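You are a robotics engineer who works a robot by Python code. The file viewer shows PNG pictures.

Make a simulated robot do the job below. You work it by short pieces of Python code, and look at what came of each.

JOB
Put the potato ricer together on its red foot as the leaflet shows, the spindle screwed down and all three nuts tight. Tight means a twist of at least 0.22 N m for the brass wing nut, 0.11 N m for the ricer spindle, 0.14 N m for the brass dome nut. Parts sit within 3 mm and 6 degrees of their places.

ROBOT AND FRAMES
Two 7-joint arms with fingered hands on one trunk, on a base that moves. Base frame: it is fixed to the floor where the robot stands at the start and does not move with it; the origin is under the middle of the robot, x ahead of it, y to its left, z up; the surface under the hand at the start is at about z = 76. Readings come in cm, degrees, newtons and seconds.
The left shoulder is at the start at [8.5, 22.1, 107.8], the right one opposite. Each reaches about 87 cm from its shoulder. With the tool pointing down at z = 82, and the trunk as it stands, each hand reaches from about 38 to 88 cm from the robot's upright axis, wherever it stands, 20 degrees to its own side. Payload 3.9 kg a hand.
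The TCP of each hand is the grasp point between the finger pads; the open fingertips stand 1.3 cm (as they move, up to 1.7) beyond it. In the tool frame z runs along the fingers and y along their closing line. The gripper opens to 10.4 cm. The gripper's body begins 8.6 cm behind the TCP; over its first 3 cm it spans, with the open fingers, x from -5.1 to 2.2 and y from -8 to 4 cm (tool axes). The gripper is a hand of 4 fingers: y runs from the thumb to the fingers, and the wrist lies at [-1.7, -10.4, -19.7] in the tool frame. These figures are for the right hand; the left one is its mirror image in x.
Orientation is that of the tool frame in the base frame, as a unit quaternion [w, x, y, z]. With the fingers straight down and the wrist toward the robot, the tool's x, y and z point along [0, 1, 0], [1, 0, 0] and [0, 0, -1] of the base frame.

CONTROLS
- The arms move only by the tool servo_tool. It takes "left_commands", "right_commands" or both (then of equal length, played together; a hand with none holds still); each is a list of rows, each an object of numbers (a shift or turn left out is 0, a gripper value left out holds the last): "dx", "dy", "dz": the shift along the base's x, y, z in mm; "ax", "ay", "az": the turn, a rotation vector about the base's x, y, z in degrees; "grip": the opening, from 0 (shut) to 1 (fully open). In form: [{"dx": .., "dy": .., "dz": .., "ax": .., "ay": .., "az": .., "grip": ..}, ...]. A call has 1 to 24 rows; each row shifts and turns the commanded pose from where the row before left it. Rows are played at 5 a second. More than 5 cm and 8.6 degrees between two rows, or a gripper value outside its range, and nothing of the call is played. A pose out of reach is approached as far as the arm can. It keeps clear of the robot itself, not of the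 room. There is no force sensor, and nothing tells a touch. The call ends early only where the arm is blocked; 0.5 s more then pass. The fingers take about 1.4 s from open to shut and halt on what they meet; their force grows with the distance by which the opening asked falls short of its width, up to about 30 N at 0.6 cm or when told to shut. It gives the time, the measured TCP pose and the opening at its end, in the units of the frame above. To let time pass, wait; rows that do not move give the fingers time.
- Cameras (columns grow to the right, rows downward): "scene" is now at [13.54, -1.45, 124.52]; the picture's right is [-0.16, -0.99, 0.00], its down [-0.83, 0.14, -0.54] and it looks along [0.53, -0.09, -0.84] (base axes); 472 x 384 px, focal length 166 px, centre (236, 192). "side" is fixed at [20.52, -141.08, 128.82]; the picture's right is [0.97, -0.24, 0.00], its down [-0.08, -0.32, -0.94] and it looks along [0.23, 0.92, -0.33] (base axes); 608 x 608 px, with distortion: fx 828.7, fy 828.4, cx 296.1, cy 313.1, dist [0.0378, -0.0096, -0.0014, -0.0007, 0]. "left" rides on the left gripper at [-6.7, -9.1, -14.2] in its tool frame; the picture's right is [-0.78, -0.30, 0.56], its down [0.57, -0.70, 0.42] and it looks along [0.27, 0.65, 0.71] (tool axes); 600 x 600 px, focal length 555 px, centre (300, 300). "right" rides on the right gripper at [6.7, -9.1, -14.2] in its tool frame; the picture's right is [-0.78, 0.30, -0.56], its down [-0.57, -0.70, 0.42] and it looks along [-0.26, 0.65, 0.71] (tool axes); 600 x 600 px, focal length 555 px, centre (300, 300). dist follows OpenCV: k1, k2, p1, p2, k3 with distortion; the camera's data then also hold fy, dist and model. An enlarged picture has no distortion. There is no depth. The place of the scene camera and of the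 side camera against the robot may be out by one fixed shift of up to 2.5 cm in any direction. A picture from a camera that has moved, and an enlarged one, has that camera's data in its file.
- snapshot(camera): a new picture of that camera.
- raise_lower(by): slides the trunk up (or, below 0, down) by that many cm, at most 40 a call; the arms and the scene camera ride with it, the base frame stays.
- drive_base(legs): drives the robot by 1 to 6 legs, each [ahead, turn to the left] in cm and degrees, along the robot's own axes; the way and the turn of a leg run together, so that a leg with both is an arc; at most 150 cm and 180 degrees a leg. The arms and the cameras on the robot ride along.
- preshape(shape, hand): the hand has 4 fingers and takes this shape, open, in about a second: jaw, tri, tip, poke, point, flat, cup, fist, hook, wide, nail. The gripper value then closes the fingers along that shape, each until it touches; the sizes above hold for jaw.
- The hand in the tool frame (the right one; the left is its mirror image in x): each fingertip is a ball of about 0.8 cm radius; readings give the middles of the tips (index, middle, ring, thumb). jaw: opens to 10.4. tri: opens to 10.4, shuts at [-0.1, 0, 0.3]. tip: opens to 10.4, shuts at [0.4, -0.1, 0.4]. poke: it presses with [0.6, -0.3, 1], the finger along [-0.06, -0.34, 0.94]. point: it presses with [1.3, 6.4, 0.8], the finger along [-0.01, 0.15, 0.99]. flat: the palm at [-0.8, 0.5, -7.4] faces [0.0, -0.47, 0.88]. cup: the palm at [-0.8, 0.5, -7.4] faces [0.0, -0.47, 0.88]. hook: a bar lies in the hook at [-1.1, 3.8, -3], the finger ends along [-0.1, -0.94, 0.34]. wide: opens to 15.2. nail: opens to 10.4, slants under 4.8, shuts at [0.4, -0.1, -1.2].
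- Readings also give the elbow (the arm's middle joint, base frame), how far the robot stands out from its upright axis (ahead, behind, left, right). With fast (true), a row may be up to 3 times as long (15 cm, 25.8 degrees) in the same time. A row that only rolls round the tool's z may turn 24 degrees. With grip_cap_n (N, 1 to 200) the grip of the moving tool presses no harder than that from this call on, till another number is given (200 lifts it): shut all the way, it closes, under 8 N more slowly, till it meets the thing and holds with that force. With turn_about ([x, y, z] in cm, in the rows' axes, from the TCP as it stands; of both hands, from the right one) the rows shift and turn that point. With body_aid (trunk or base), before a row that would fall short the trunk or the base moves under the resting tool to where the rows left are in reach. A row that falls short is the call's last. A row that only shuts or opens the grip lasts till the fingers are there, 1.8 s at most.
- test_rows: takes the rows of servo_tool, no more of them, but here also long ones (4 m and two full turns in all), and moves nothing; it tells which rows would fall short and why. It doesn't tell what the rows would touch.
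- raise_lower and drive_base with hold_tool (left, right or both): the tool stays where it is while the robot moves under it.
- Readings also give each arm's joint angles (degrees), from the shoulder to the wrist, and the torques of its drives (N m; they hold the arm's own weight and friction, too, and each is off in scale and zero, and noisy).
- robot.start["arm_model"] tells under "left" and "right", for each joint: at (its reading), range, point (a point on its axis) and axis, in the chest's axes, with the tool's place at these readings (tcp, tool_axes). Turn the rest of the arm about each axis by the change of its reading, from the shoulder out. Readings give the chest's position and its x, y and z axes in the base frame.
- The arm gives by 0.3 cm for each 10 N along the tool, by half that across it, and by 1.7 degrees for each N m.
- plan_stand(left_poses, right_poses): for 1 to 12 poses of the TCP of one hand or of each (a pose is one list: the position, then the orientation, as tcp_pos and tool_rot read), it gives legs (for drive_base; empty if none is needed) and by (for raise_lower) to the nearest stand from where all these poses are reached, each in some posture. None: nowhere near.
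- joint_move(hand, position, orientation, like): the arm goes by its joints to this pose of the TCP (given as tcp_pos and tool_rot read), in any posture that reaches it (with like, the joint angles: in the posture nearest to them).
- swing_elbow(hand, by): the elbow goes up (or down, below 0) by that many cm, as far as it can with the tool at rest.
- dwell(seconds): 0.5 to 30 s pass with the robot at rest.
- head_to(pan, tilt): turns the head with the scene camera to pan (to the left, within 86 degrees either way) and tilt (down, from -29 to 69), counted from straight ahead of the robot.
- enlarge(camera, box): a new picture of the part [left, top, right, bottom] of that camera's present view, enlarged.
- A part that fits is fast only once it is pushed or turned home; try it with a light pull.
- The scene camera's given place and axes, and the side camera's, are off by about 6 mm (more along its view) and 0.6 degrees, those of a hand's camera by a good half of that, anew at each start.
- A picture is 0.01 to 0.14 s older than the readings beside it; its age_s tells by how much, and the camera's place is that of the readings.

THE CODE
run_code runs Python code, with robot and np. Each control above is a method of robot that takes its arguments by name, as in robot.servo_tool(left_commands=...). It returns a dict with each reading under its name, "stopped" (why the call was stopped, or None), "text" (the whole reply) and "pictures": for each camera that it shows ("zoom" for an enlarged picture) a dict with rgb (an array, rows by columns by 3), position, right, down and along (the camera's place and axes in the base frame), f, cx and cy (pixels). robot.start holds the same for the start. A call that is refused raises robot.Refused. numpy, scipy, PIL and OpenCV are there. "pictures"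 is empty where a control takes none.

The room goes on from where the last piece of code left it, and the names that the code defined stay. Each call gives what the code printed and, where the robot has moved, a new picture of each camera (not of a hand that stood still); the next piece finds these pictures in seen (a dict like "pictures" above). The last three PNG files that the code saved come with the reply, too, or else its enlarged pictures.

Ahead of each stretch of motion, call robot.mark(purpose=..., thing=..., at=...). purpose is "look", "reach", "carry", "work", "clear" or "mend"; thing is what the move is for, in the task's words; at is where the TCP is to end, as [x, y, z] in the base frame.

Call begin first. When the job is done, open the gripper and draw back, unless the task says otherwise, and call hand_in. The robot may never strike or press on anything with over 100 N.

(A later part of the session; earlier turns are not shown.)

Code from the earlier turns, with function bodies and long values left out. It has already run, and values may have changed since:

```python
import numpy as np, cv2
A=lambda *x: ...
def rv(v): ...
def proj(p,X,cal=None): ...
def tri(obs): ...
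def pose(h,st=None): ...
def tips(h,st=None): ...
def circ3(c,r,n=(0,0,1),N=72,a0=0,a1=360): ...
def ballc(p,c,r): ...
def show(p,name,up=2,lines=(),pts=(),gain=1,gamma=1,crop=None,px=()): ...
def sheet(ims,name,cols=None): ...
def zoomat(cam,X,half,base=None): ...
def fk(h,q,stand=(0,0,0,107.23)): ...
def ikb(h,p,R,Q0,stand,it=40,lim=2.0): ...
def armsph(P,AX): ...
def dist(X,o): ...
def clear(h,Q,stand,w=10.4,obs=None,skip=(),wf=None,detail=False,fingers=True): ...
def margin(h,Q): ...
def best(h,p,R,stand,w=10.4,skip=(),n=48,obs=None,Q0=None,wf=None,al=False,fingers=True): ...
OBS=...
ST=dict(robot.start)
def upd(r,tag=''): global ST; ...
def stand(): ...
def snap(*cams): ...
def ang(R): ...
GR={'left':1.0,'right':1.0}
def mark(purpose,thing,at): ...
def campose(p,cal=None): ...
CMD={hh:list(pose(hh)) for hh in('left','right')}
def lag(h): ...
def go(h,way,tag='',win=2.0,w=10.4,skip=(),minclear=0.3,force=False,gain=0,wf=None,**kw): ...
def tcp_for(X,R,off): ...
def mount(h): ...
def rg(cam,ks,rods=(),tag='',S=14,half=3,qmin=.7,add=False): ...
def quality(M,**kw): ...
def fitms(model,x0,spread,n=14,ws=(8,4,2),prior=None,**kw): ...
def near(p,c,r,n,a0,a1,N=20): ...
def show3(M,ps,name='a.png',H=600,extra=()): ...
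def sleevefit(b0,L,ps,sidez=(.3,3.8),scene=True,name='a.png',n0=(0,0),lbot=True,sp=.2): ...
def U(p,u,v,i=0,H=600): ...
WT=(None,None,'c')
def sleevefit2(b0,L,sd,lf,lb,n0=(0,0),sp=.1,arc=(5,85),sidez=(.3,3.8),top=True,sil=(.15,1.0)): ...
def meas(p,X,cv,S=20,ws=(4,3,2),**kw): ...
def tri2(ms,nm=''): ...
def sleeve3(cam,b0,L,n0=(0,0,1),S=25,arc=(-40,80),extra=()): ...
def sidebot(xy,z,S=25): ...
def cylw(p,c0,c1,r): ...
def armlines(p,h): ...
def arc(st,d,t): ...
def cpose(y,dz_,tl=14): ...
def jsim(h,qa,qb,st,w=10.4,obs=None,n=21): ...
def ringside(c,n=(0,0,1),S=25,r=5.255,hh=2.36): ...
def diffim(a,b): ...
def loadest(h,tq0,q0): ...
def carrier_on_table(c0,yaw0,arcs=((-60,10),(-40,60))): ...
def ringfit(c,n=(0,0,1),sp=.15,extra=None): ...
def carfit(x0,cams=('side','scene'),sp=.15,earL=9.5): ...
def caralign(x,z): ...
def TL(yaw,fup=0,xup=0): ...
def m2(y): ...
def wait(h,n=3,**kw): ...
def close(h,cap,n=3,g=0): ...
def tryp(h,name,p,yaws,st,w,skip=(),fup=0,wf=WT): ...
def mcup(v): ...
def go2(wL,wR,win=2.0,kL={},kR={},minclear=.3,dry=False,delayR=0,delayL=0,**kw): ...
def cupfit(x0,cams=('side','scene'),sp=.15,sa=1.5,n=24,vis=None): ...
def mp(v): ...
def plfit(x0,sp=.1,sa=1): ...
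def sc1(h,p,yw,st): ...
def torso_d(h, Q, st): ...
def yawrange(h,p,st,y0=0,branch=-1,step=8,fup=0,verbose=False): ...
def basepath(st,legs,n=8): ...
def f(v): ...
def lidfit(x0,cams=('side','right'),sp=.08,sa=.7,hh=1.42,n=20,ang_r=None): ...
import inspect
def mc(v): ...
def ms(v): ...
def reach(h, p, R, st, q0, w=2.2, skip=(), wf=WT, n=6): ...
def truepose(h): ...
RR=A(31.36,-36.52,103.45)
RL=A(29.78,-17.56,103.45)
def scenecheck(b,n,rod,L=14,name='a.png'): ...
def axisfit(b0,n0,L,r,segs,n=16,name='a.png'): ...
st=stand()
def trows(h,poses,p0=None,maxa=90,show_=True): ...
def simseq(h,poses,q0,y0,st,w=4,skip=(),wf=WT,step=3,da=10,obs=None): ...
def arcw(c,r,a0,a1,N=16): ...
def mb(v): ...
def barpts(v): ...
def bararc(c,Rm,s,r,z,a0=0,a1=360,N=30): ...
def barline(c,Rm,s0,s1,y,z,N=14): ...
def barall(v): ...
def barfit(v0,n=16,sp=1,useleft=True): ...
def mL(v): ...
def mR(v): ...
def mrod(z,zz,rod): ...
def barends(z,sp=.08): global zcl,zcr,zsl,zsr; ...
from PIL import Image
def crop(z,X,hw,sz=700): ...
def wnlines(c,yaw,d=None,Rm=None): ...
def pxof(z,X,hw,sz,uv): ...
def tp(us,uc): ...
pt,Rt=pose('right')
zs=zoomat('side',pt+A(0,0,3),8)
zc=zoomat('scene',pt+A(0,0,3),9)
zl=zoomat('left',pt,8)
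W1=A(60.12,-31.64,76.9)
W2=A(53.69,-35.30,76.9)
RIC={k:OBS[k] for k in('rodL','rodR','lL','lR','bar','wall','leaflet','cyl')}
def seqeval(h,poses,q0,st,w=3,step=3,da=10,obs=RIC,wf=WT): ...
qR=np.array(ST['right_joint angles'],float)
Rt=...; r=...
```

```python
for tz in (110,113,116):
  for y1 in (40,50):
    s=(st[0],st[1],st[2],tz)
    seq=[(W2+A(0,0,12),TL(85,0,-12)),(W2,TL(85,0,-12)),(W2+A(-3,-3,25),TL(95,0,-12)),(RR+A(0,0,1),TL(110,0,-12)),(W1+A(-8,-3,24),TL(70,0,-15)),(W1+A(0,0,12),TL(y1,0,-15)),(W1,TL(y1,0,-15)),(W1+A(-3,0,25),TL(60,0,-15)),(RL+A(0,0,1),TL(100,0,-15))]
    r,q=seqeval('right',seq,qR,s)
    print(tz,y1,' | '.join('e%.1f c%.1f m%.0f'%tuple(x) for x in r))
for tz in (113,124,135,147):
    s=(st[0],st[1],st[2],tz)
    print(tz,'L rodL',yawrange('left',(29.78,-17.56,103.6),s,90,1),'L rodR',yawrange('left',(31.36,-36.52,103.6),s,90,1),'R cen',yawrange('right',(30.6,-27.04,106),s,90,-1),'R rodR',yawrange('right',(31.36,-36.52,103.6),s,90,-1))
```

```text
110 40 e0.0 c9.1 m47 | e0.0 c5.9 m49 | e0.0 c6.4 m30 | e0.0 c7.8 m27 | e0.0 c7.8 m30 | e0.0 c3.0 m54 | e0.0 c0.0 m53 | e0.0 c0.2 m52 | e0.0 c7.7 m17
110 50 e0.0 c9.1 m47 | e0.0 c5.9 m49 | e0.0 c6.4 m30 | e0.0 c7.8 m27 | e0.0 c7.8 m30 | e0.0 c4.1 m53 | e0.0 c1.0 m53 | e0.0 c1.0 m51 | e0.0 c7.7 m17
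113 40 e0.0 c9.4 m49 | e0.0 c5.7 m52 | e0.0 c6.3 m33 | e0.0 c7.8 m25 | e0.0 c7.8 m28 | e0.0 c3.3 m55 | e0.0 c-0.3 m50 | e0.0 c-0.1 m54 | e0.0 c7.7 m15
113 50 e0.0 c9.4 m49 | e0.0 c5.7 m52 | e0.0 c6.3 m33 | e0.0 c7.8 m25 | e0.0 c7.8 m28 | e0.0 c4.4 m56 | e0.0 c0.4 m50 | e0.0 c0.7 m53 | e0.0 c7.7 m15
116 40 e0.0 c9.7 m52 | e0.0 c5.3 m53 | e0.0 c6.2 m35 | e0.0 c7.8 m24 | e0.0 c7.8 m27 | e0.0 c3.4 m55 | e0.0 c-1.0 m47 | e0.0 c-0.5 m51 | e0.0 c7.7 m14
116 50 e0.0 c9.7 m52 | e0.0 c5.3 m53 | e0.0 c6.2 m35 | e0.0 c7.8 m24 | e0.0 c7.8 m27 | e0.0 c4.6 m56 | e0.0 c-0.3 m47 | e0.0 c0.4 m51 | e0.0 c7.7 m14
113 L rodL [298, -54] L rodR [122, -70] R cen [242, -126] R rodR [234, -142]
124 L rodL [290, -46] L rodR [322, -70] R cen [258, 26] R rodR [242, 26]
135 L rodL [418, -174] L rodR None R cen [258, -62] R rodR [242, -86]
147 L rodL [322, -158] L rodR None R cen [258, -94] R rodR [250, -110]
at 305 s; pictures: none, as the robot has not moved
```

```python
s=(st[0],st[1],st[2],112)
for y1,ln in ((40,-15),(50,-15),(50,-8)):
    r=best('right',W1,TL(y1,0,ln),s,3,(),n=80,wf=WT,al=True,obs=RIC); Q,c,kk,mg=r
    ok=(Q[:,5]<0)&(mg>10); el=np.array([fk('right',q,s)[2][3] for q in Q[ok]]); o=np.argsort(el[:,2])
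    print(y1,ln)
    for i in o[::max(1,len(o)//7)]: print('   ',Q[ok][i].round(),'c %.1f %s'%(c[ok][i],np.array(kk)[ok][i]),el[i].round(1))
r,q=seqeval('right',[(W2+A(0,0,12),TL(85,0,-12)),(W1+A(0,0,12),TL(45,0,-15)),(W1,TL(45,0,-15))],qR,s); print(q.round(),fk('right',q,s)[2][3].round(1),r[-1])
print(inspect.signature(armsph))
try:
    S=armsph('right',np.array([qR]),st); print([np.shape(x) for x in S] if isinstance(S,tuple) else np.shape(S))
except Exception as e: print(e)
```

```text
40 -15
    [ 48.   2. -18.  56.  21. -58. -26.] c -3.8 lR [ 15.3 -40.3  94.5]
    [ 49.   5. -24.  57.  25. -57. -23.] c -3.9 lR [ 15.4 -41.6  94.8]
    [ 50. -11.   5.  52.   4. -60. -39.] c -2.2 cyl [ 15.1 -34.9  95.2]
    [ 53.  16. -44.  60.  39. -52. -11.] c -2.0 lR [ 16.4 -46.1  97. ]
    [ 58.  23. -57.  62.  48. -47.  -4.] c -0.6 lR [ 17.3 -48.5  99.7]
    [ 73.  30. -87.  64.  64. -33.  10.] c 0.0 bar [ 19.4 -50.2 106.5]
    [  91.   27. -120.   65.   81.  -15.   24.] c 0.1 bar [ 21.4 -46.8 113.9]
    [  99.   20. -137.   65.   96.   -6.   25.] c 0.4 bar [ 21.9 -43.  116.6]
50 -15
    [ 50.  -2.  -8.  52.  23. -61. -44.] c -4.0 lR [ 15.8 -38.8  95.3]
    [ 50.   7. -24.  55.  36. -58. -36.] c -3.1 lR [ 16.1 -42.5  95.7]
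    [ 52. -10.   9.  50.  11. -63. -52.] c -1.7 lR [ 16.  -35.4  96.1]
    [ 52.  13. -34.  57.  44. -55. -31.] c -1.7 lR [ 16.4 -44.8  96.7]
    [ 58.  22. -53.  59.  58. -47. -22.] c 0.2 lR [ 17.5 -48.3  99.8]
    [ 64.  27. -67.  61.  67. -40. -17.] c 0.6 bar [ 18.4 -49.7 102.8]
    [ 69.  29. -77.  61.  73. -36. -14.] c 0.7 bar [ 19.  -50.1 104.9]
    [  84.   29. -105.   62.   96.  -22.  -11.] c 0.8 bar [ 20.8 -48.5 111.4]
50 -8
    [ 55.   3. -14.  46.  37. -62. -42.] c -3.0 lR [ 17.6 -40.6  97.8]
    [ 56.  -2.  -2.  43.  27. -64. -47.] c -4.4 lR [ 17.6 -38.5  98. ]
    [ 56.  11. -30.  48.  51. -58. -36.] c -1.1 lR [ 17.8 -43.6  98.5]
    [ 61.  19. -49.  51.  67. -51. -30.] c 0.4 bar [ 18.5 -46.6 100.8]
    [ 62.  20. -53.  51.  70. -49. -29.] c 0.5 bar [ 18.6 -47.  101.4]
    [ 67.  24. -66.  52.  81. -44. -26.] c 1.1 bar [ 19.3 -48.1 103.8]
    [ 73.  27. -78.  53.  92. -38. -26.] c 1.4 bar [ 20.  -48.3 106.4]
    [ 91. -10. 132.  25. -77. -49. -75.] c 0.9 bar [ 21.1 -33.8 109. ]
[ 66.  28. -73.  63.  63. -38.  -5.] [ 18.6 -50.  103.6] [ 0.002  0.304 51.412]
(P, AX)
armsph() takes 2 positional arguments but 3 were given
at 305 s; pictures: none, as the robot has not moved
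```

```python
for y,ln in ((85,-12),(80,-15),(75,-15),(80,-18)):
    r,q=seqeval('right',[(W2+A(0,0,8),TL(y,0,ln)),(W2,TL(y,0,ln))],qR,st); print(y,ln,r[-1].round(1),q.round())
Rw=TL(80,0,-15)
p,R=CMD['left']
wL=[dict(p=p+A(0,0,4.5),R=R,v=3),dict(p=A(30.5,-18,108),R=TL(45,0,0),g=.52),dict(p=A(29.5,8,105),R=TL(105,0,0),g=.36),dict(p=A(24.3,36.6,98),R=TL(157.5,0,0),g=.36)]
hp=tcp_for(W2+A(0,0,7.5),Rw,A(.4,-.1,-.2))
wR=[dict(p=A(52.3,-37,92),R=TL(76,0,-10),g=.5,v=1.2),dict(p=hp,R=Rw,g=.33,v=1.2)]
print(hp)
go2(wL,wR,kL=dict(w=5.2,wf=WT,skip=('bar','boss')),kR=dict(w=4,wf=(None,'c','c')),dry=True)
```

```text
85 -12 [ 0.1  2.8 18.7] [ 61.  11. -44.  21.  93. -59. -98.]
80 -15 [ 0.   3.7 44.1] [ 55.  24. -59.  46.  97. -47. -82.]
75 -15 [ 0.   3.2 49.1] [ 54.  26. -62.  52.  94. -42. -72.]
80 -18 [ 0.   3.5 49.3] [ 53.  26. -60.  52.  95. -43. -80.]
[ 54.139 -35.278  84.31 ]
left sim: rows 22 min clear 3.2 rodL at row 7.0 end clear 12.2 support min margin 6 max err 0.01 q end [  82.  114. -112.   91.  -87.   97.  -26.] 
right sim: rows 15 min clear 1.9 spindle at row 15.0 end clear 1.9 spindle min margin 49 max err 0.01 q end [ 57.  33. -60.  62.  95. -49. -69.] 
22 every row is in reach
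at 307 s; pictures: scene, side
```

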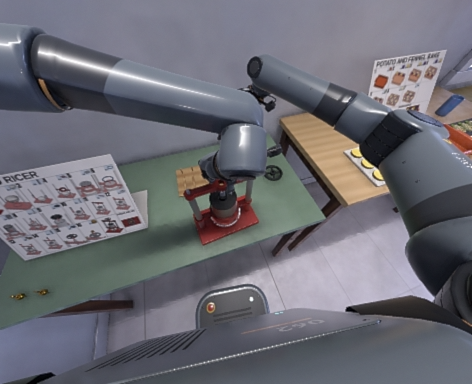

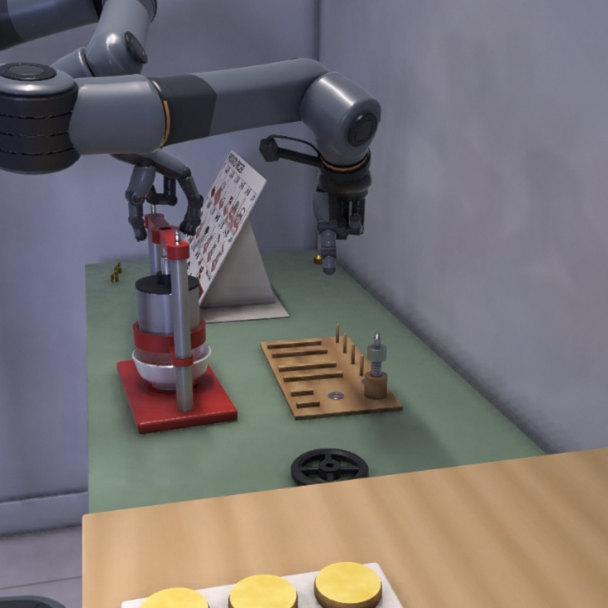

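```python
mark('reach','washer',hp-A(0,0,7.3))
go2(wL,wR,kL=dict(w=5.2,wf=WT,skip=('bar','boss')),kR=dict(w=4,wf=(None,'c','c')))
snap('side','left','scene','right')
pt,Rt=pose('right'); T=tips('right'); print(((T-pt)@Rt).round(2),T.round(2))
zs=zoomat('side',pt+A(0,0,-1),7); zc=zoomat('scene',pt+A(0,0,-1),7); zr=zoomat('right',pt,6)
show3([(z,ballc(z,t,.75)) for z in (zs,zc,zr) for t in T],[zs,zc,zr])
```

```text
left sim: rows 22 min clear 3.2 rodL at row 7.0 end clear 12.2 support min margin 6 max err 0.01 q end [  82.  114. -112.   91.  -87.   97.  -26.] 
right sim: rows 15 min clear 1.9 spindle at row 15.0 end clear 1.9 spindle min margin 49 max err 0.01 q end [ 57.  33. -60.  62.  95. -49. -69.] 
22 every row is in reach
   left lag [-0.07 -0.   -0.04] [ 0.06  0.32 -0.09] w 3.79
   right lag [ 0.14  0.01 -0.04] [0.03 0.12 0.17] w 3.53
[[ 0.93  2.36 -1.19]
 [-1.08 -0.42 -4.53]
 [-2.92 -0.7  -5.4 ]
 [-0.09 -2.56 -1.3 ]] [[ 53.5  -32.74  85.18]
 [ 54.09 -35.66  88.93]
 [ 55.57 -36.21  90.24]
 [ 53.6  -37.75  85.55]]
at 312 s; pictures: scene, right, left, side, a.png
```

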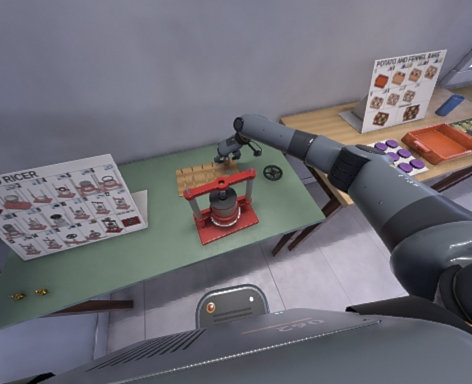

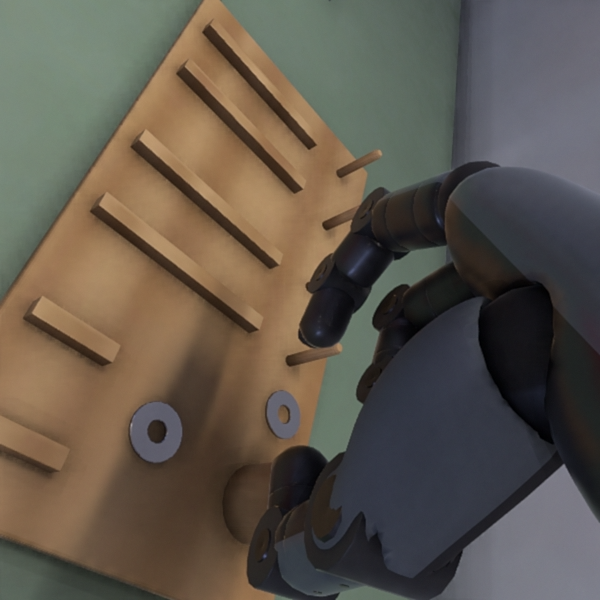

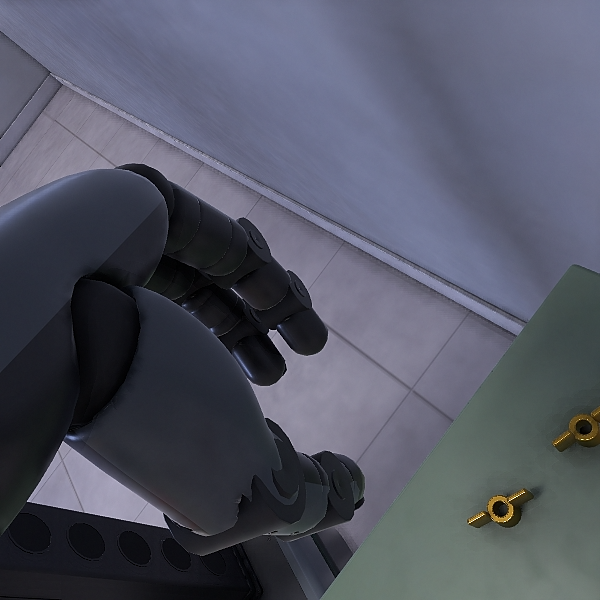

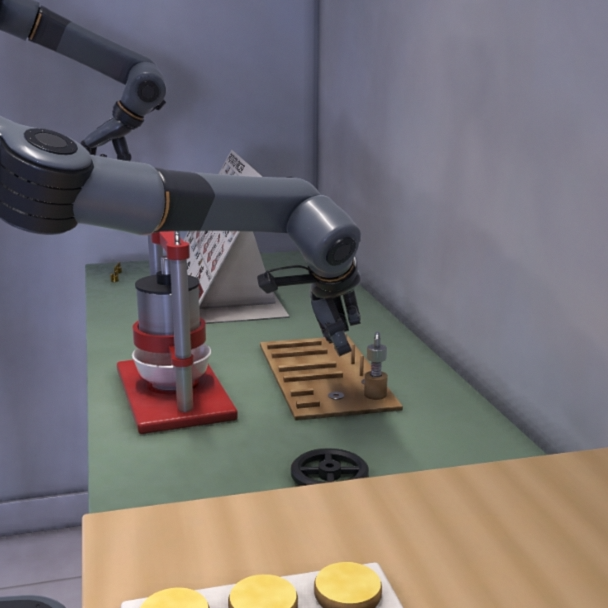

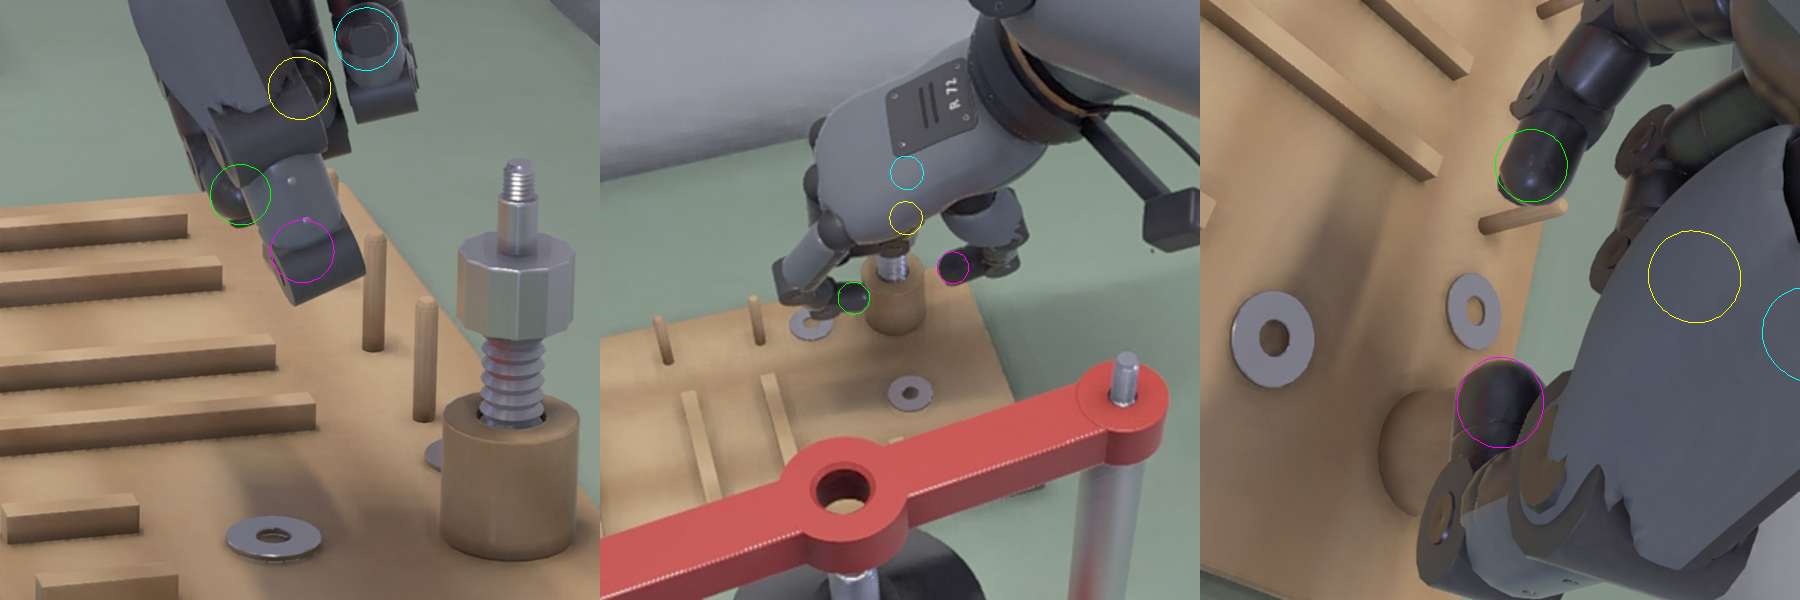

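```python
ims=[]
for cam,X,hf in(('side',T[3]+A(0,0,0),2.5),('scene',(T[0]+T[3])/2,4),('right',T[0],2),('right',T[3],2.5)):
    z=zoomat(cam,X,hf); sc=z['f']/np.linalg.norm(campose(z)[0]-X); 
    ims.append(crop(z,X,min(sc*hf*(1.5 if cam=='scene' else 1),190),700))
im=Image.new('RGB',(1400,1400))
for i,a in enumerate(ims): im.paste(a,(700*(i%2),700*(i//2)))
im.save('a.png')
```

```text
at 312 s; pictures: a.png
```

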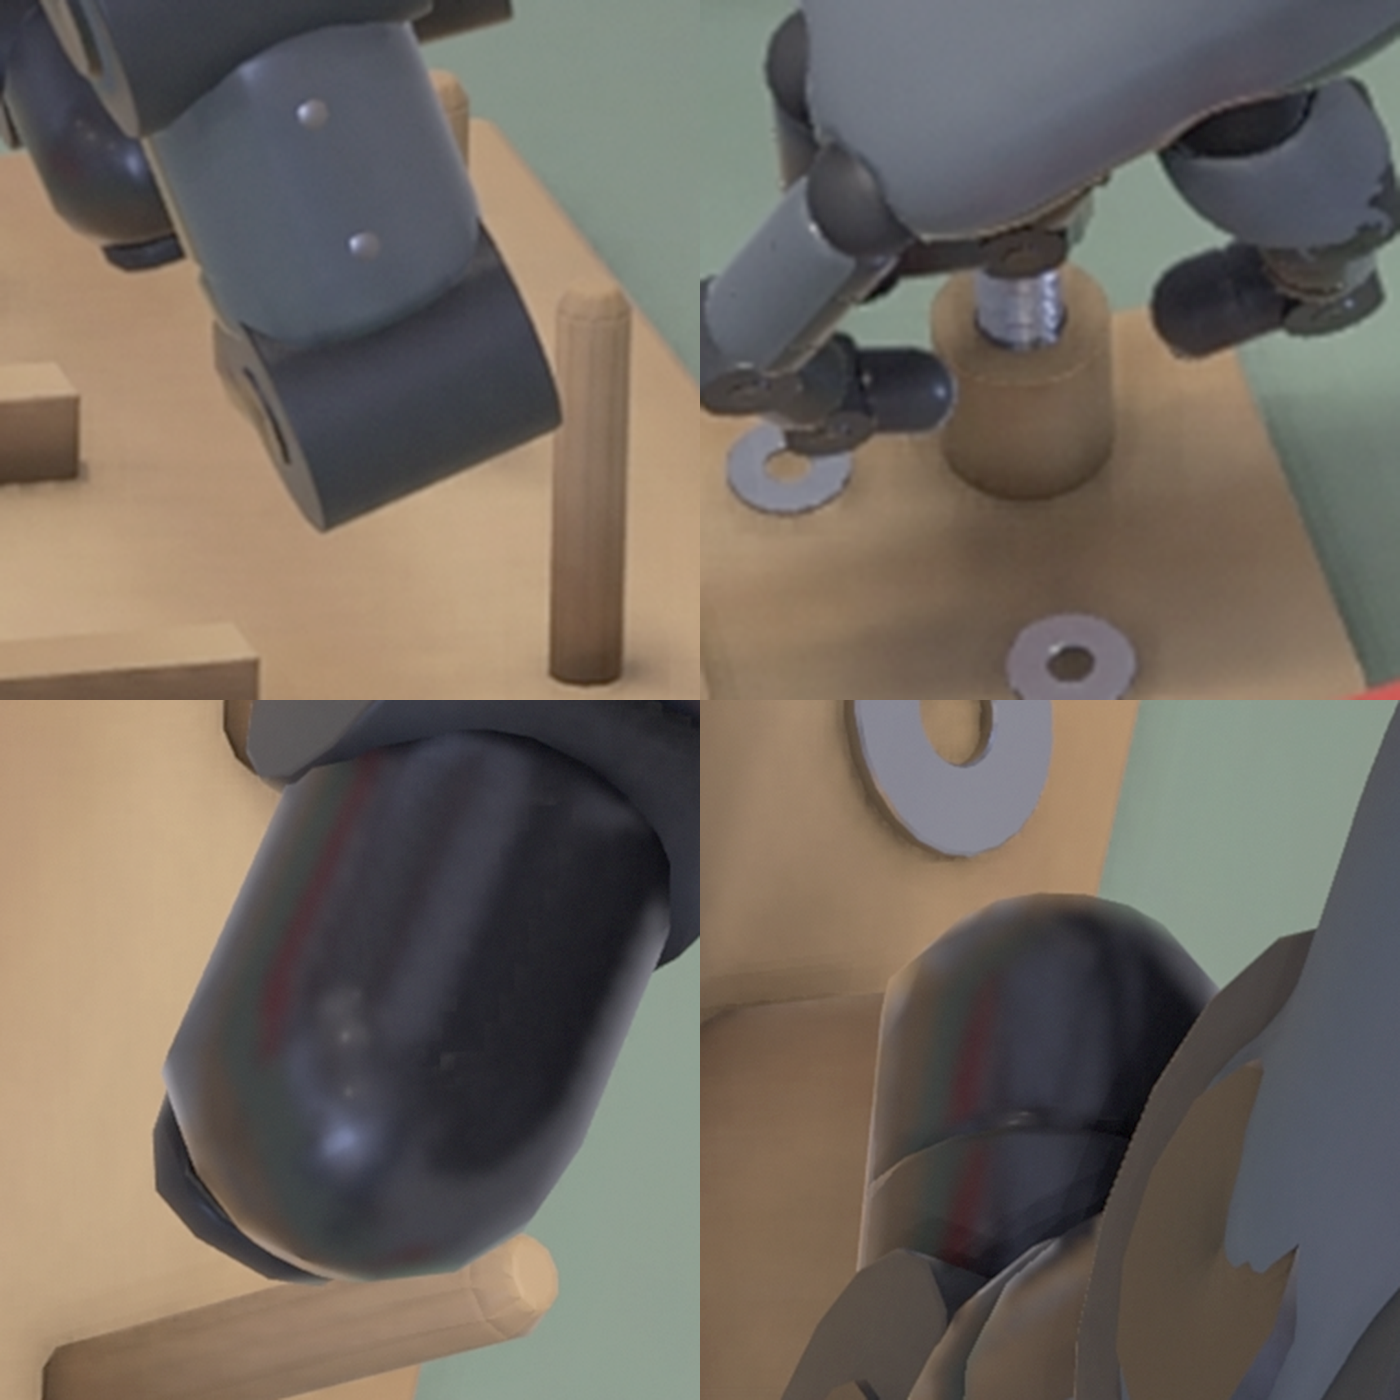

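```python
ZZ={}
for key,(cam,X,hf) in dict(s=('side',T[3],2.5),c=('scene',(T[0]+T[3])/2,4),r0=('right',T[0],2),r3=('right',T[3],2.5)).items():
    z=zoomat(cam,X,hf); sc=z['f']/np.linalg.norm(campose(z)[0]-X); ZZ[key]=(z,X,min(sc*hf*(1.5 if cam=='scene' else 1),190))
def pk(key,uv): z,X,hw=ZZ[key]; return (z,pxof(z,X,hw,700,(uv[0]%700,uv[1]%700)))
for nm,obs in (('thumb IP cap',[pk('s',(272,418)),pk('c',(1337,303))]),('index nail',[pk('s',(140,266)),pk('r0',(225,1245))]),('index nail corner',[pk('s',(108,255)),pk('r0',(157,1180))])):
    X,e=tri(obs); print(nm,X.round(2),np.round(e,2),'tool',((X-pt)@Rt).round(2))
print('tips tool',((T-pt)@Rt).round(2)[[0,3]])
```

```text
thumb IP cap [ 52.43 -39.91  86.04] [0.08 0.08] tool [ 0.54 -4.89 -1.98]
index nail [ 53.33 -33.55  84.77] [0.11 0.11] tool [ 1.06  1.53 -0.8 ]
index nail corner [ 53.05 -33.45  84.78] [0.03 0.03] tool [ 1.34  1.58 -0.88]
tips tool [[ 0.93  2.36 -1.19]
 [-0.09 -2.56 -1.3 ]]
at 312 s; pictures: 1237_zoom.png, 1238_zoom.png, 1239_zoom.png
```

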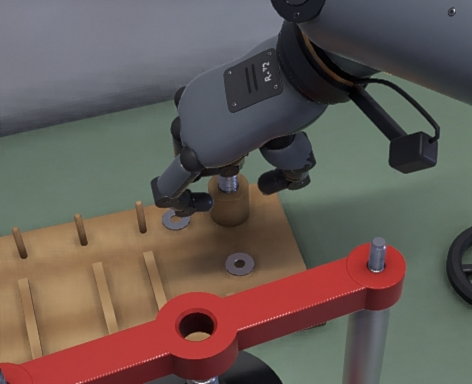

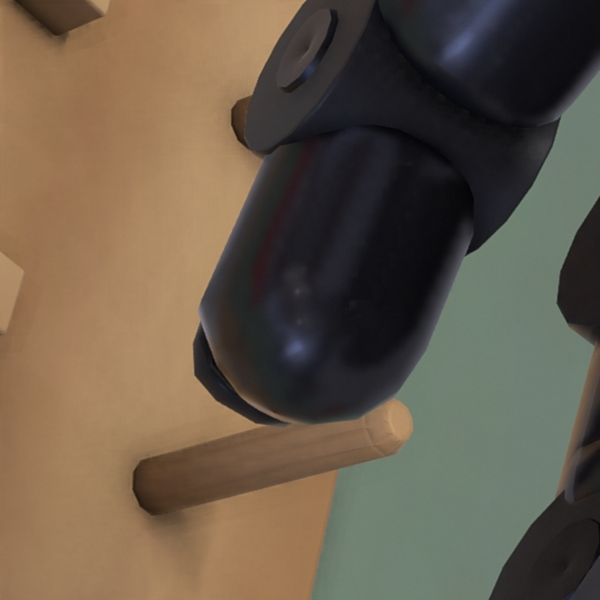

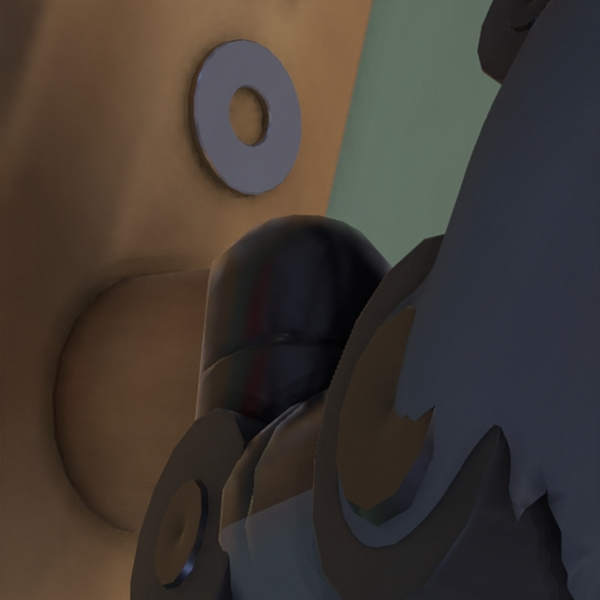

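```python
Rw=TL(68,1,-5); OFFN=A(.46,-.1,-1.245)
hp=tcp_for(A(53.69-.3,-35.30,83.35),Rw,OFFN); print(hp)
r,q=seqeval('right',[(hp-A(0,0,5.7),Rw)],np.array(ST['right_joint angles']),(st[0],st[1],st[2],119)); print(r,q.round())
go('right',[dict(p=hp,R=Rw,v=1.2,w=5)],'upright',w=4,wf=(None,'c','c'),minclear=0)
snap('side','scene')
pt,Rt=pose('right'); T=tips('right')
zs=zoomat('side',pt+A(1,0,2),8); zc=zoomat('scene',pt+A(0,0,-1),7)
show3([(z,ballc(z,t,.75)) for z in (zs,zc) for t in T],[zs,zc],extra=[np.linspace(A(58.11,-36.15,82.6),A(58.11,-36.15,95),10)]); print(T.round(2))
```

```text
[ 53.961 -35.4    82.152]
[[ 0.     4.57  49.085]] [ 59.  28. -61.  51.  97. -50. -61.]
sim: rows 6 min clear -0.0 spindle at row 6.0 end clear -0.0 spindle min margin 51 max err 0.01 q end [ 59.  29. -61.  53.  97. -50. -59.] 
Traceback (most recent call last):
  File "code226", line 4, in <module>
    go('right',[dict(p=hp,R=Rw,v=1.2,w=5)],'upright',w=4,wf=(None,'c','c'),minclear=0)
    ~~^^^^^^^^^^^^^^^^^^^^^^^^^^^^^^^^^^^^^^^^^^^^^^^^^^^^^^^^^^^^^^^^^^^^^^^^^^^^^^^^
  File "code32", line 29, in go
    if not force and (c.min()<minclear or E.max()>.3): raise RuntimeError('path not clear')
                                                       ^^^^^^^^^^^^^^^^^^^^^^^^^^^^^^^^^^^^
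RuntimeError: path not clear
at 312 s; pictures: none, as the robot has not moved
```

```python
def caps(pts,rs,n=5):
    out=[]
    for a,b,ra,rb in zip(pts[:-1],pts[1:],rs[:-1],rs[1:]):
        for t in np.linspace(0,1,n): out.append([*(A(*a)*(1-t)+A(*b)*t),ra*(1-t)+rb*t])
    return out
NH=np.array(caps([(-2.92,-.7,-5.4),(-3.0,.1,-3.65),(-3.2,2.5,-3.6),(-3.5,2.9,-8.2)],[.75,.95,1.0,.9])+caps([(-1.08,-.42,-4.5),(-1.1,.45,-2.8),(-1.1,3.2,-2.8),(-1.1,3.2,-8)],[.75,.95,1.0,.9])
 +caps([(.93,2.36,-1.19),(1.15,4.3,-1.9),(1.3,5.8,-4.0),(1.2,3.5,-8)],[.75,.95,1.0,.9])+caps([(-.09,-2.56,-1.3),(-.4,-4.8,-2.15),(-.3,-5.2,-5.2),(.2,-3.5,-9.5)],[.85,1.15,1.4,1.7])
 +caps([(-3.3,2.5,-9.8),(-3.2,-1,-11),(-3.0,-5,-13)],[1.5,1.8,2.0]))
SP=A(59.55,-36.15,0)
FINE={'holder':('c',59.55,-36.15,76.8,79.9,1.75),'thread':('c',59.55,-36.15,79.9,82.6,.77),'head':('c',59.55,-36.15,82.6,84.35,1.46),'stem':('c',59.55,-36.15,84.3,86.6,.5),'peg3':OBS['peg3'],'peg4':OBS['peg4'],'rB':OBS['rB'],'rC':OBS['rC'],'rD':OBS['rD']}
def nclear(p,R):
    X=p+NH[:,:3]@R.T; d={k:(dist(X,o)-NH[:,3]).min() for k,o in FINE.items()}; k=min(d,key=d.get); return round(d[k],2),k
for W,opts in((W2,[(68,-5),(75,-5),(80,-5),(68,-8)]),(W1,[(20,-6),(25,-6),(30,-6),(35,-6),(25,-9),(30,-9)])):
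  for y,ln in opts:
    R_=TL(y,1,ln); p_=tcp_for(W+A(0,0,.78),R_,OFFN)
    print(y,ln,'final',nclear(p_,R_),'pass',min(nclear(p_+A(0,0,z),R_) for z in np.arange(0,10,.5)),'pass with offset',min(nclear(p_+A(0,0,z)+R_[:,0]*min(z,1.5)*.3,R_) for z in np.arange(0,10,.5)))
```

```text
68 -5 final (np.float64(-0.16), 'holder') pass (np.float64(-0.16), 'holder') pass with offset (np.float64(-0.16), 'holder')
75 -5 final (np.float64(0.01), 'holder') pass (np.float64(0.01), 'holder') pass with offset (np.float64(0.01), 'holder')
80 -5 final (np.float64(0.1), 'holder') pass (np.float64(0.1), 'holder') pass with offset (np.float64(0.1), 'holder')
68 -8 final (np.float64(0.06), 'holder') pass (np.float64(0.06), 'holder') pass with offset (np.float64(0.06), 'holder')
20 -6 final (np.float64(-0.2), 'head') pass (np.float64(-0.42), 'head') pass with offset (np.float64(-0.32), 'head')
25 -6 final (np.float64(-0.07), 'head') pass (np.float64(-0.24), 'head') pass with offset (np.float64(-0.16), 'head')
30 -6 final (np.float64(-0.05), 'stem') pass (np.float64(-0.05), 'stem') pass with offset (np.float64(-0.05), 'stem')
35 -6 final (np.float64(-0.05), 'stem') pass (np.float64(-0.05), 'stem') pass with offset (np.float64(-0.05), 'stem')
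25 -9 final (np.float64(-0.05), 'head') pass (np.float64(-0.12), 'head') pass with offset (np.float64(-0.05), 'head')
30 -9 final (np.float64(0.11), 'head') pass (np.float64(0.06), 'head') pass with offset (np.float64(0.11), 'head')
at 312 s; pictures: none, as the robot has not moved
```

```python
def nclear(p,R,h='right',H=None):
    H=NH if H is None else H; P=H[:,:3]*(A(1,1,1) if h=='right' else A(-1,1,1))
    X=p+P@R.T; d={k:(dist(X,o)-H[:,3]).min() for k,o in FINE.items()}; k=min(d,key=d.get); return round(float(d[k]),2),k
for h in('right','left'):
  off=OFFN*(A(1,1,1) if h=='right' else A(-1,1,1))
  for nm,W in(('w2',W2),('w1',W1)):
    s_=''
    for y in range(-180,180,10):
        b_=max((min(nclear(tcp_for(W+A(0,0,.78+z),TL(y,0,ln),off),TL(y,0,ln),h) for z in (0,.7,1.5,2.2,3,4)),ln) for ln in (-6,0,6))
        if b_[0][0]>0.15: s_+='%d:%.1f(%s,%d) '%(y,b_[0][0],b_[0][1],b_[1])
    print(h,nm,s_)
```

```text
right w2 -130:0.5(rD,-6) -120:0.8(rD,-6) -110:0.9(rD,-6) -100:1.1(rD,-6) -90:1.2(rB,-6) -80:1.2(rC,-6) -70:0.7(rC,-6) -60:0.2(rC,-6) 80:0.2(holder,-6) 90:0.3(holder,-6) 100:0.6(holder,-6) 110:0.8(rC,-6) 120:0.2(rC,-6) 
right w1 
left w2 -110:0.4(holder,6) -100:0.2(holder,6) 70:0.5(rD,6) 80:1.1(rD,6) 90:1.3(rB,6) 100:1.1(rC,6) 110:0.9(rC,6) 120:0.7(rC,6) 130:0.6(head,6) 140:0.2(rC,0) 
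left w1
at 312 s; pictures: none, as the robot has not moved
```

```python
pt,Rt=pose('right')
zs=zoomat('side',pt+A(-1,0,5),8); zc=zoomat('scene',pt+A(0,0,2),8)
X=pt+NH[:,:3]@Rt.T
sel=[i for i in range(len(NH)) if i%5 in(0,4)]
a=show(zs,None,1.6,[ballc(zs,X[i],NH[i,3]) for i in sel],gamma=.55); b_=show(zs,None,1.6,[],gamma=.55)
sheet([a,b_],'a.png')
```

```text
at 312 s; pictures: a.png
```

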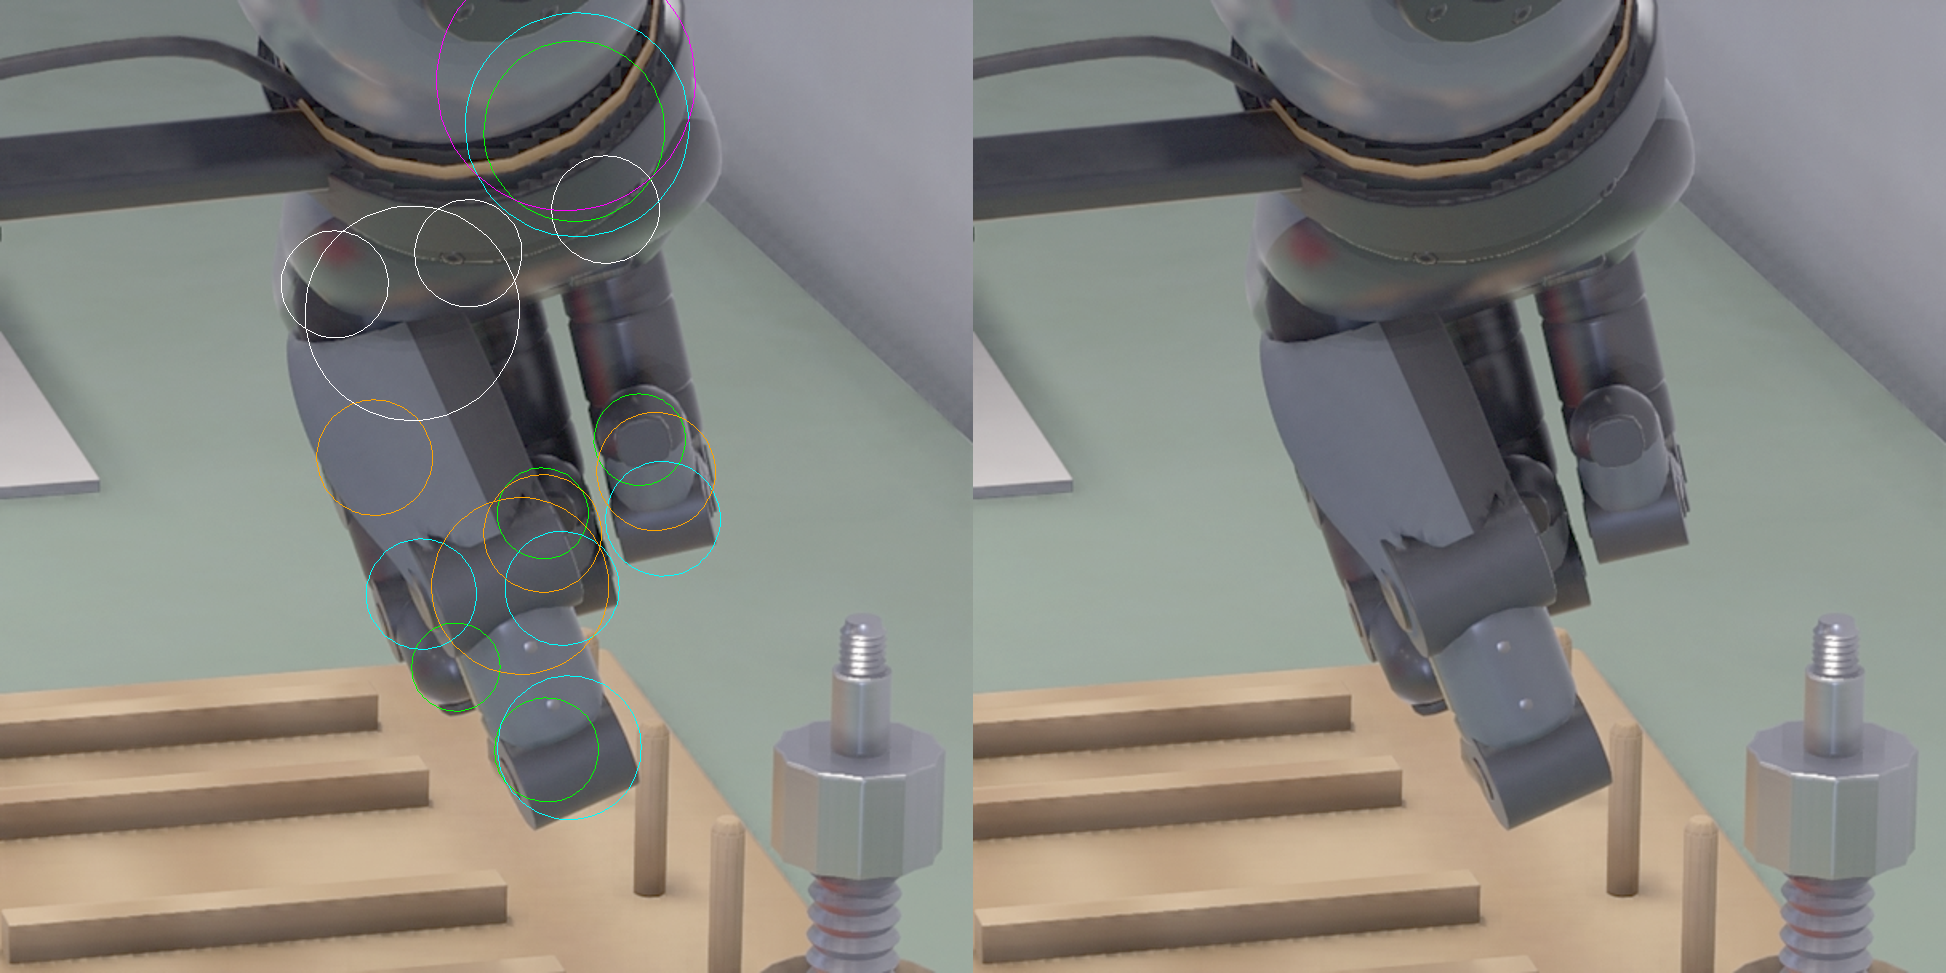

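```python
NH=np.array(caps([(-2.92,-.7,-5.4),(-2.98,.1,-3.7),(-3.1,2.5,-3.6),(-3.4,2.9,-8.2)],[.75,.85,.9,.88])+caps([(-1.08,-.42,-4.5),(-1.1,.45,-2.8),(-1.1,3.2,-2.8),(-1.1,3.2,-8)],[.75,.85,.9,.88])
 +caps([(.93,2.36,-1.19),(1.15,4.3,-1.9),(1.3,5.8,-4.0),(1.2,3.5,-8)],[.75,.85,.9,.9])+caps([(-.09,-2.56,-1.3),(-.35,-4.8,-2.15),(0,-5.2,-5.2),(.6,-3.5,-9.5)],[.85,1.0,1.25,1.6])
 +caps([(-3.3,2.5,-9.8),(-3.0,-1,-11.3),(-2.6,-5,-13.5)],[1.5,1.8,2.0]))
for W,ys in((W2,(75,82,90)),(W1,(20,25,30,35,40))):
  for y in ys:
    s_=''
    for ln in (-6,-9,-12,-15):
        R_=TL(y,1,ln); p_=tcp_for(W+A(0,0,.78),R_,OFFN); f_=nclear(p_,R_); m_=min(nclear(p_+A(0,0,z)+R_[:,0]*min(z,1.5)*.25,R_) for z in np.arange(0,10,.5))
        s_+=' | %d: %.2f %s, pass %.2f %s'%(ln,*f_,*m_)
    print(y,s_)
```

```text
75  | -6: 0.23 holder, pass 0.23 holder | -9: 0.45 holder, pass 0.45 holder | -12: 0.67 holder, pass 0.67 holder | -15: 0.89 holder, pass 0.89 holder
82  | -6: 0.32 holder, pass 0.32 holder | -9: 0.53 holder, pass 0.53 holder | -12: 0.75 holder, pass 0.75 holder | -15: 0.97 holder, pass 0.97 holder
90  | -6: 0.42 holder, pass 0.42 holder | -9: 0.62 holder, pass 0.62 holder | -12: 0.83 holder, pass 0.83 holder | -15: 1.04 holder, pass 1.04 holder
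20  | -6: -0.20 head, pass -0.34 head | -9: -0.18 head, pass -0.18 head | -12: -0.07 head, pass -0.07 head | -15: 0.11 head, pass 0.11 head
25  | -6: -0.07 head, pass -0.18 head | -9: -0.05 head, pass -0.05 head | -12: 0.04 head, pass 0.04 head | -15: 0.19 head, pass 0.19 head
30  | -6: 0.10 head, pass 0.02 head | -9: 0.11 head, pass 0.11 head | -12: 0.18 head, pass 0.18 head | -15: 0.30 head, pass 0.30 head
35  | -6: 0.12 holder, pass 0.12 holder | -9: 0.15 holder, pass 0.15 holder | -12: 0.18 holder, pass 0.18 holder | -15: 0.21 holder, pass 0.21 holder
40  | -6: -0.20 holder, pass -0.20 holder | -9: -0.17 holder, pass -0.17 holder | -12: -0.14 holder, pass -0.14 holder | -15: -0.11 holder, pass -0.11 holder
at 312 s; pictures: none, as the robot has not moved
```

```python
Rw=TL(80,1,-6)
hp=tcp_for(A(53.69-.45,-35.30,84.4),Rw,OFFN); print(hp,CMD['right'][0])
r,q=seqeval('right',[(hp-A(-.45,0,6.7),Rw)],np.array(ST['right_joint angles']),(st[0],st[1],st[2],118)); print(r,q.round())
print([nclear(hp-A(0,0,z),Rw) for z in (0,2,4,5,6)])
go('right',[dict(p=hp,R=Rw,v=1.2,w=5)],'upright',w=4,wf=(None,'c','c'),skip=('spindle',))
r=upd(robot.raise_lower(by=-6),'trunk')
for h in CMD: CMD[h][0]=CMD[h][0]-A(0,0,6)
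print(lag('right'),lag('left'),stand())
snap('side','scene','right')
pt,Rt=pose('right'); T=tips('right'); print(T.round(2),((T-pt)@Rt).round(2))
zs=zoomat('side',A(55,-35.3,80),5); zc=zoomat('scene',W2,6); zr=zoomat('right',W2,3.5)
show3([(z,ballc(z,t,.75)) for z in (zs,zc,zr) for t in T[[0,3]]],[zs,zc,zr],extra=[circ3(A(53.69,-35.3,77.05),1.18)])
```

```text
[ 53.84  -35.283  83.212] [ 54.139 -35.278  84.31 ]
[[ 0.002  4.326 34.171]] [ 64.  21. -57.  36. 103. -60. -80.]
[(1.9, 'stem'), (1.07, 'head'), (0.88, 'head'), (0.93, 'head'), (1.08, 'holder')]
sim: rows 4 min clear 5.0 spindle at row 4.0 end clear 5.0 spindle min margin 41 max err 0.01 q end [ 62.  25. -58.  43. 102. -60. -77.] 
  [upright] lag [0.02 0.02 0.16] [-0.01 -0.01 -0.06] w 3.53
(array([0.12 , 0.113, 0.158]), array([-0.132,  0.   ,  0.051])) (array([-0.14, -0.01, -0.06]), array([ 0.158,  0.381, -0.247])) (-12.605, -17.215, np.float64(-8.563631200074916), 118.13)
[[ 53.33 -32.68  78.49]
 [ 54.47 -35.76  81.98]
 [ 56.13 -36.35  83.04]
 [ 53.47 -37.7   78.63]] [[ 0.93  2.36 -1.19]
 [-1.08 -0.42 -4.53]
 [-2.92 -0.7  -5.4 ]
 [-0.09 -2.56 -1.3 ]]
at 315 s; pictures: scene, right, left, side, a.png
```

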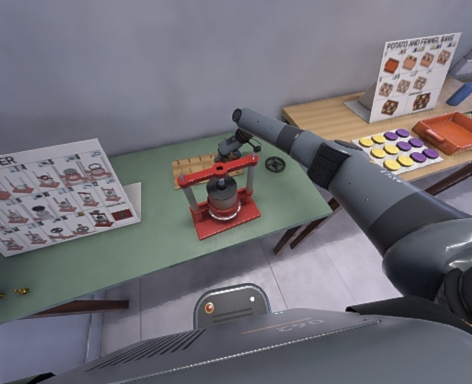

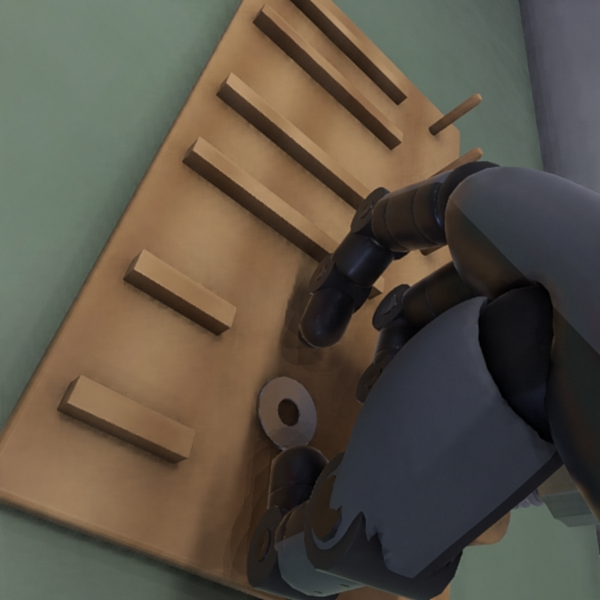

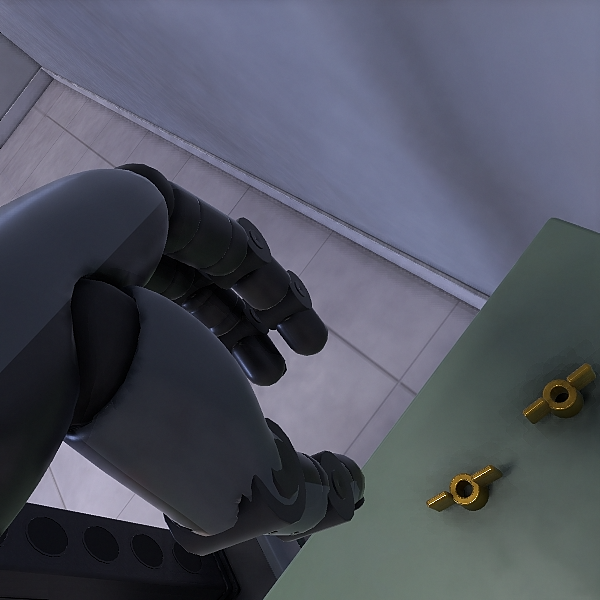

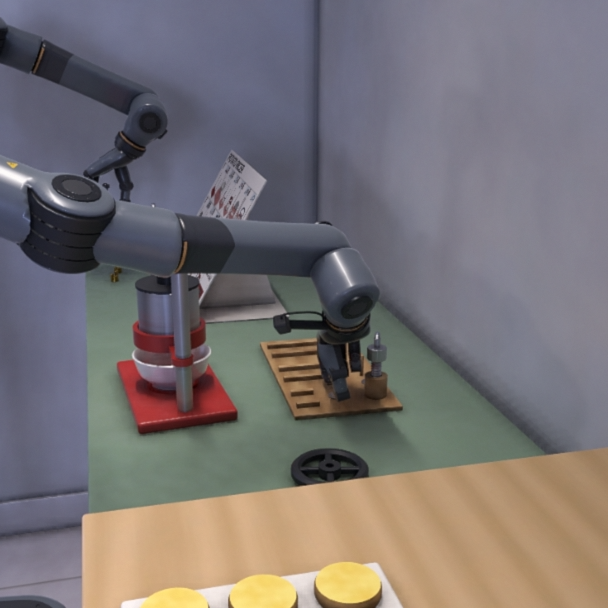

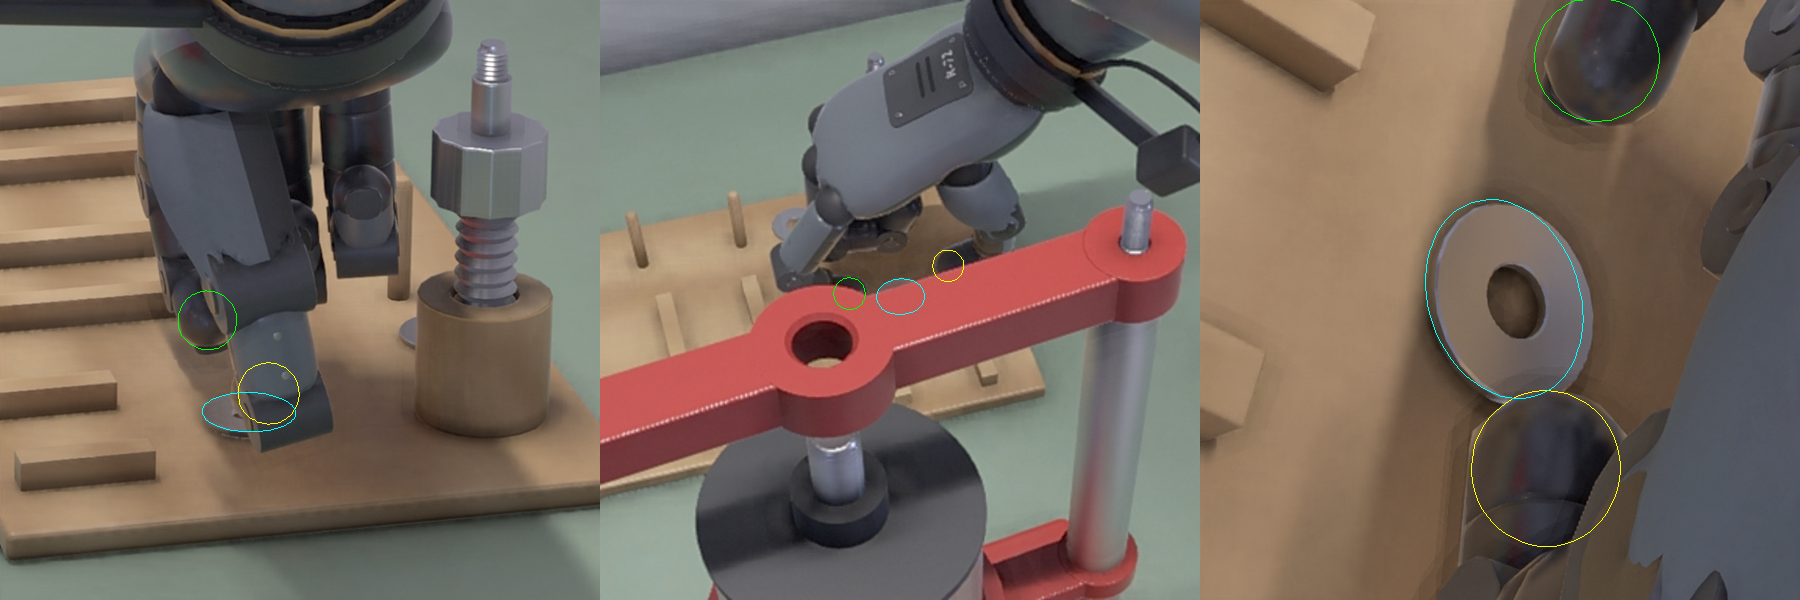

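```python
zs=zoomat('side',T[0],2.5)
def mball(v): 
    c=A(v[0],T[0][1],v[1]); B=ballc(zs,c,.75); u=proj(zs,B); uc=proj(zs,c); k=(u[:,0]-uc[0]<-8)&(u[:,1]-uc[1]<12)&(u[:,1]-uc[1]>-25); 
    P=B[k]; return [(zs,P[np.argsort(u[k,1])])]
a=show(zs,None,1.5,[ballc(zs,T[0],.75),ballc(zs,T[3],.85)],gamma=.5)
ob=rg('right',['w2'],tag='over w2',qmin=.5)
pt2,Rt2=truepose('right'); print(pt2,pt,CMD['right'][0]); print('washer in tool',(A(53.69,-35.3,77.05)-pt2)@Rt2)
zr=zoomat('right',W2,3.5); b_=show(zr,None,1.5,[circ3(A(53.69,-35.3,77.05),1.18)],gamma=.5); sheet([a,b_],'a.png')
```

```text
right w2 [ 0.1  -0.02  0.06] q0.8;
  view right [-0.078 -0.029  0.004  0.021 -0.055  0.012] worst 0.6 sigma
[ 53.873 -35.154  77.319] [ 53.96 -35.17  77.37] [ 53.84  -35.283  77.212]
washer in tool [ 0.182 -0.18   0.248]
at 315 s; pictures: a.png
```

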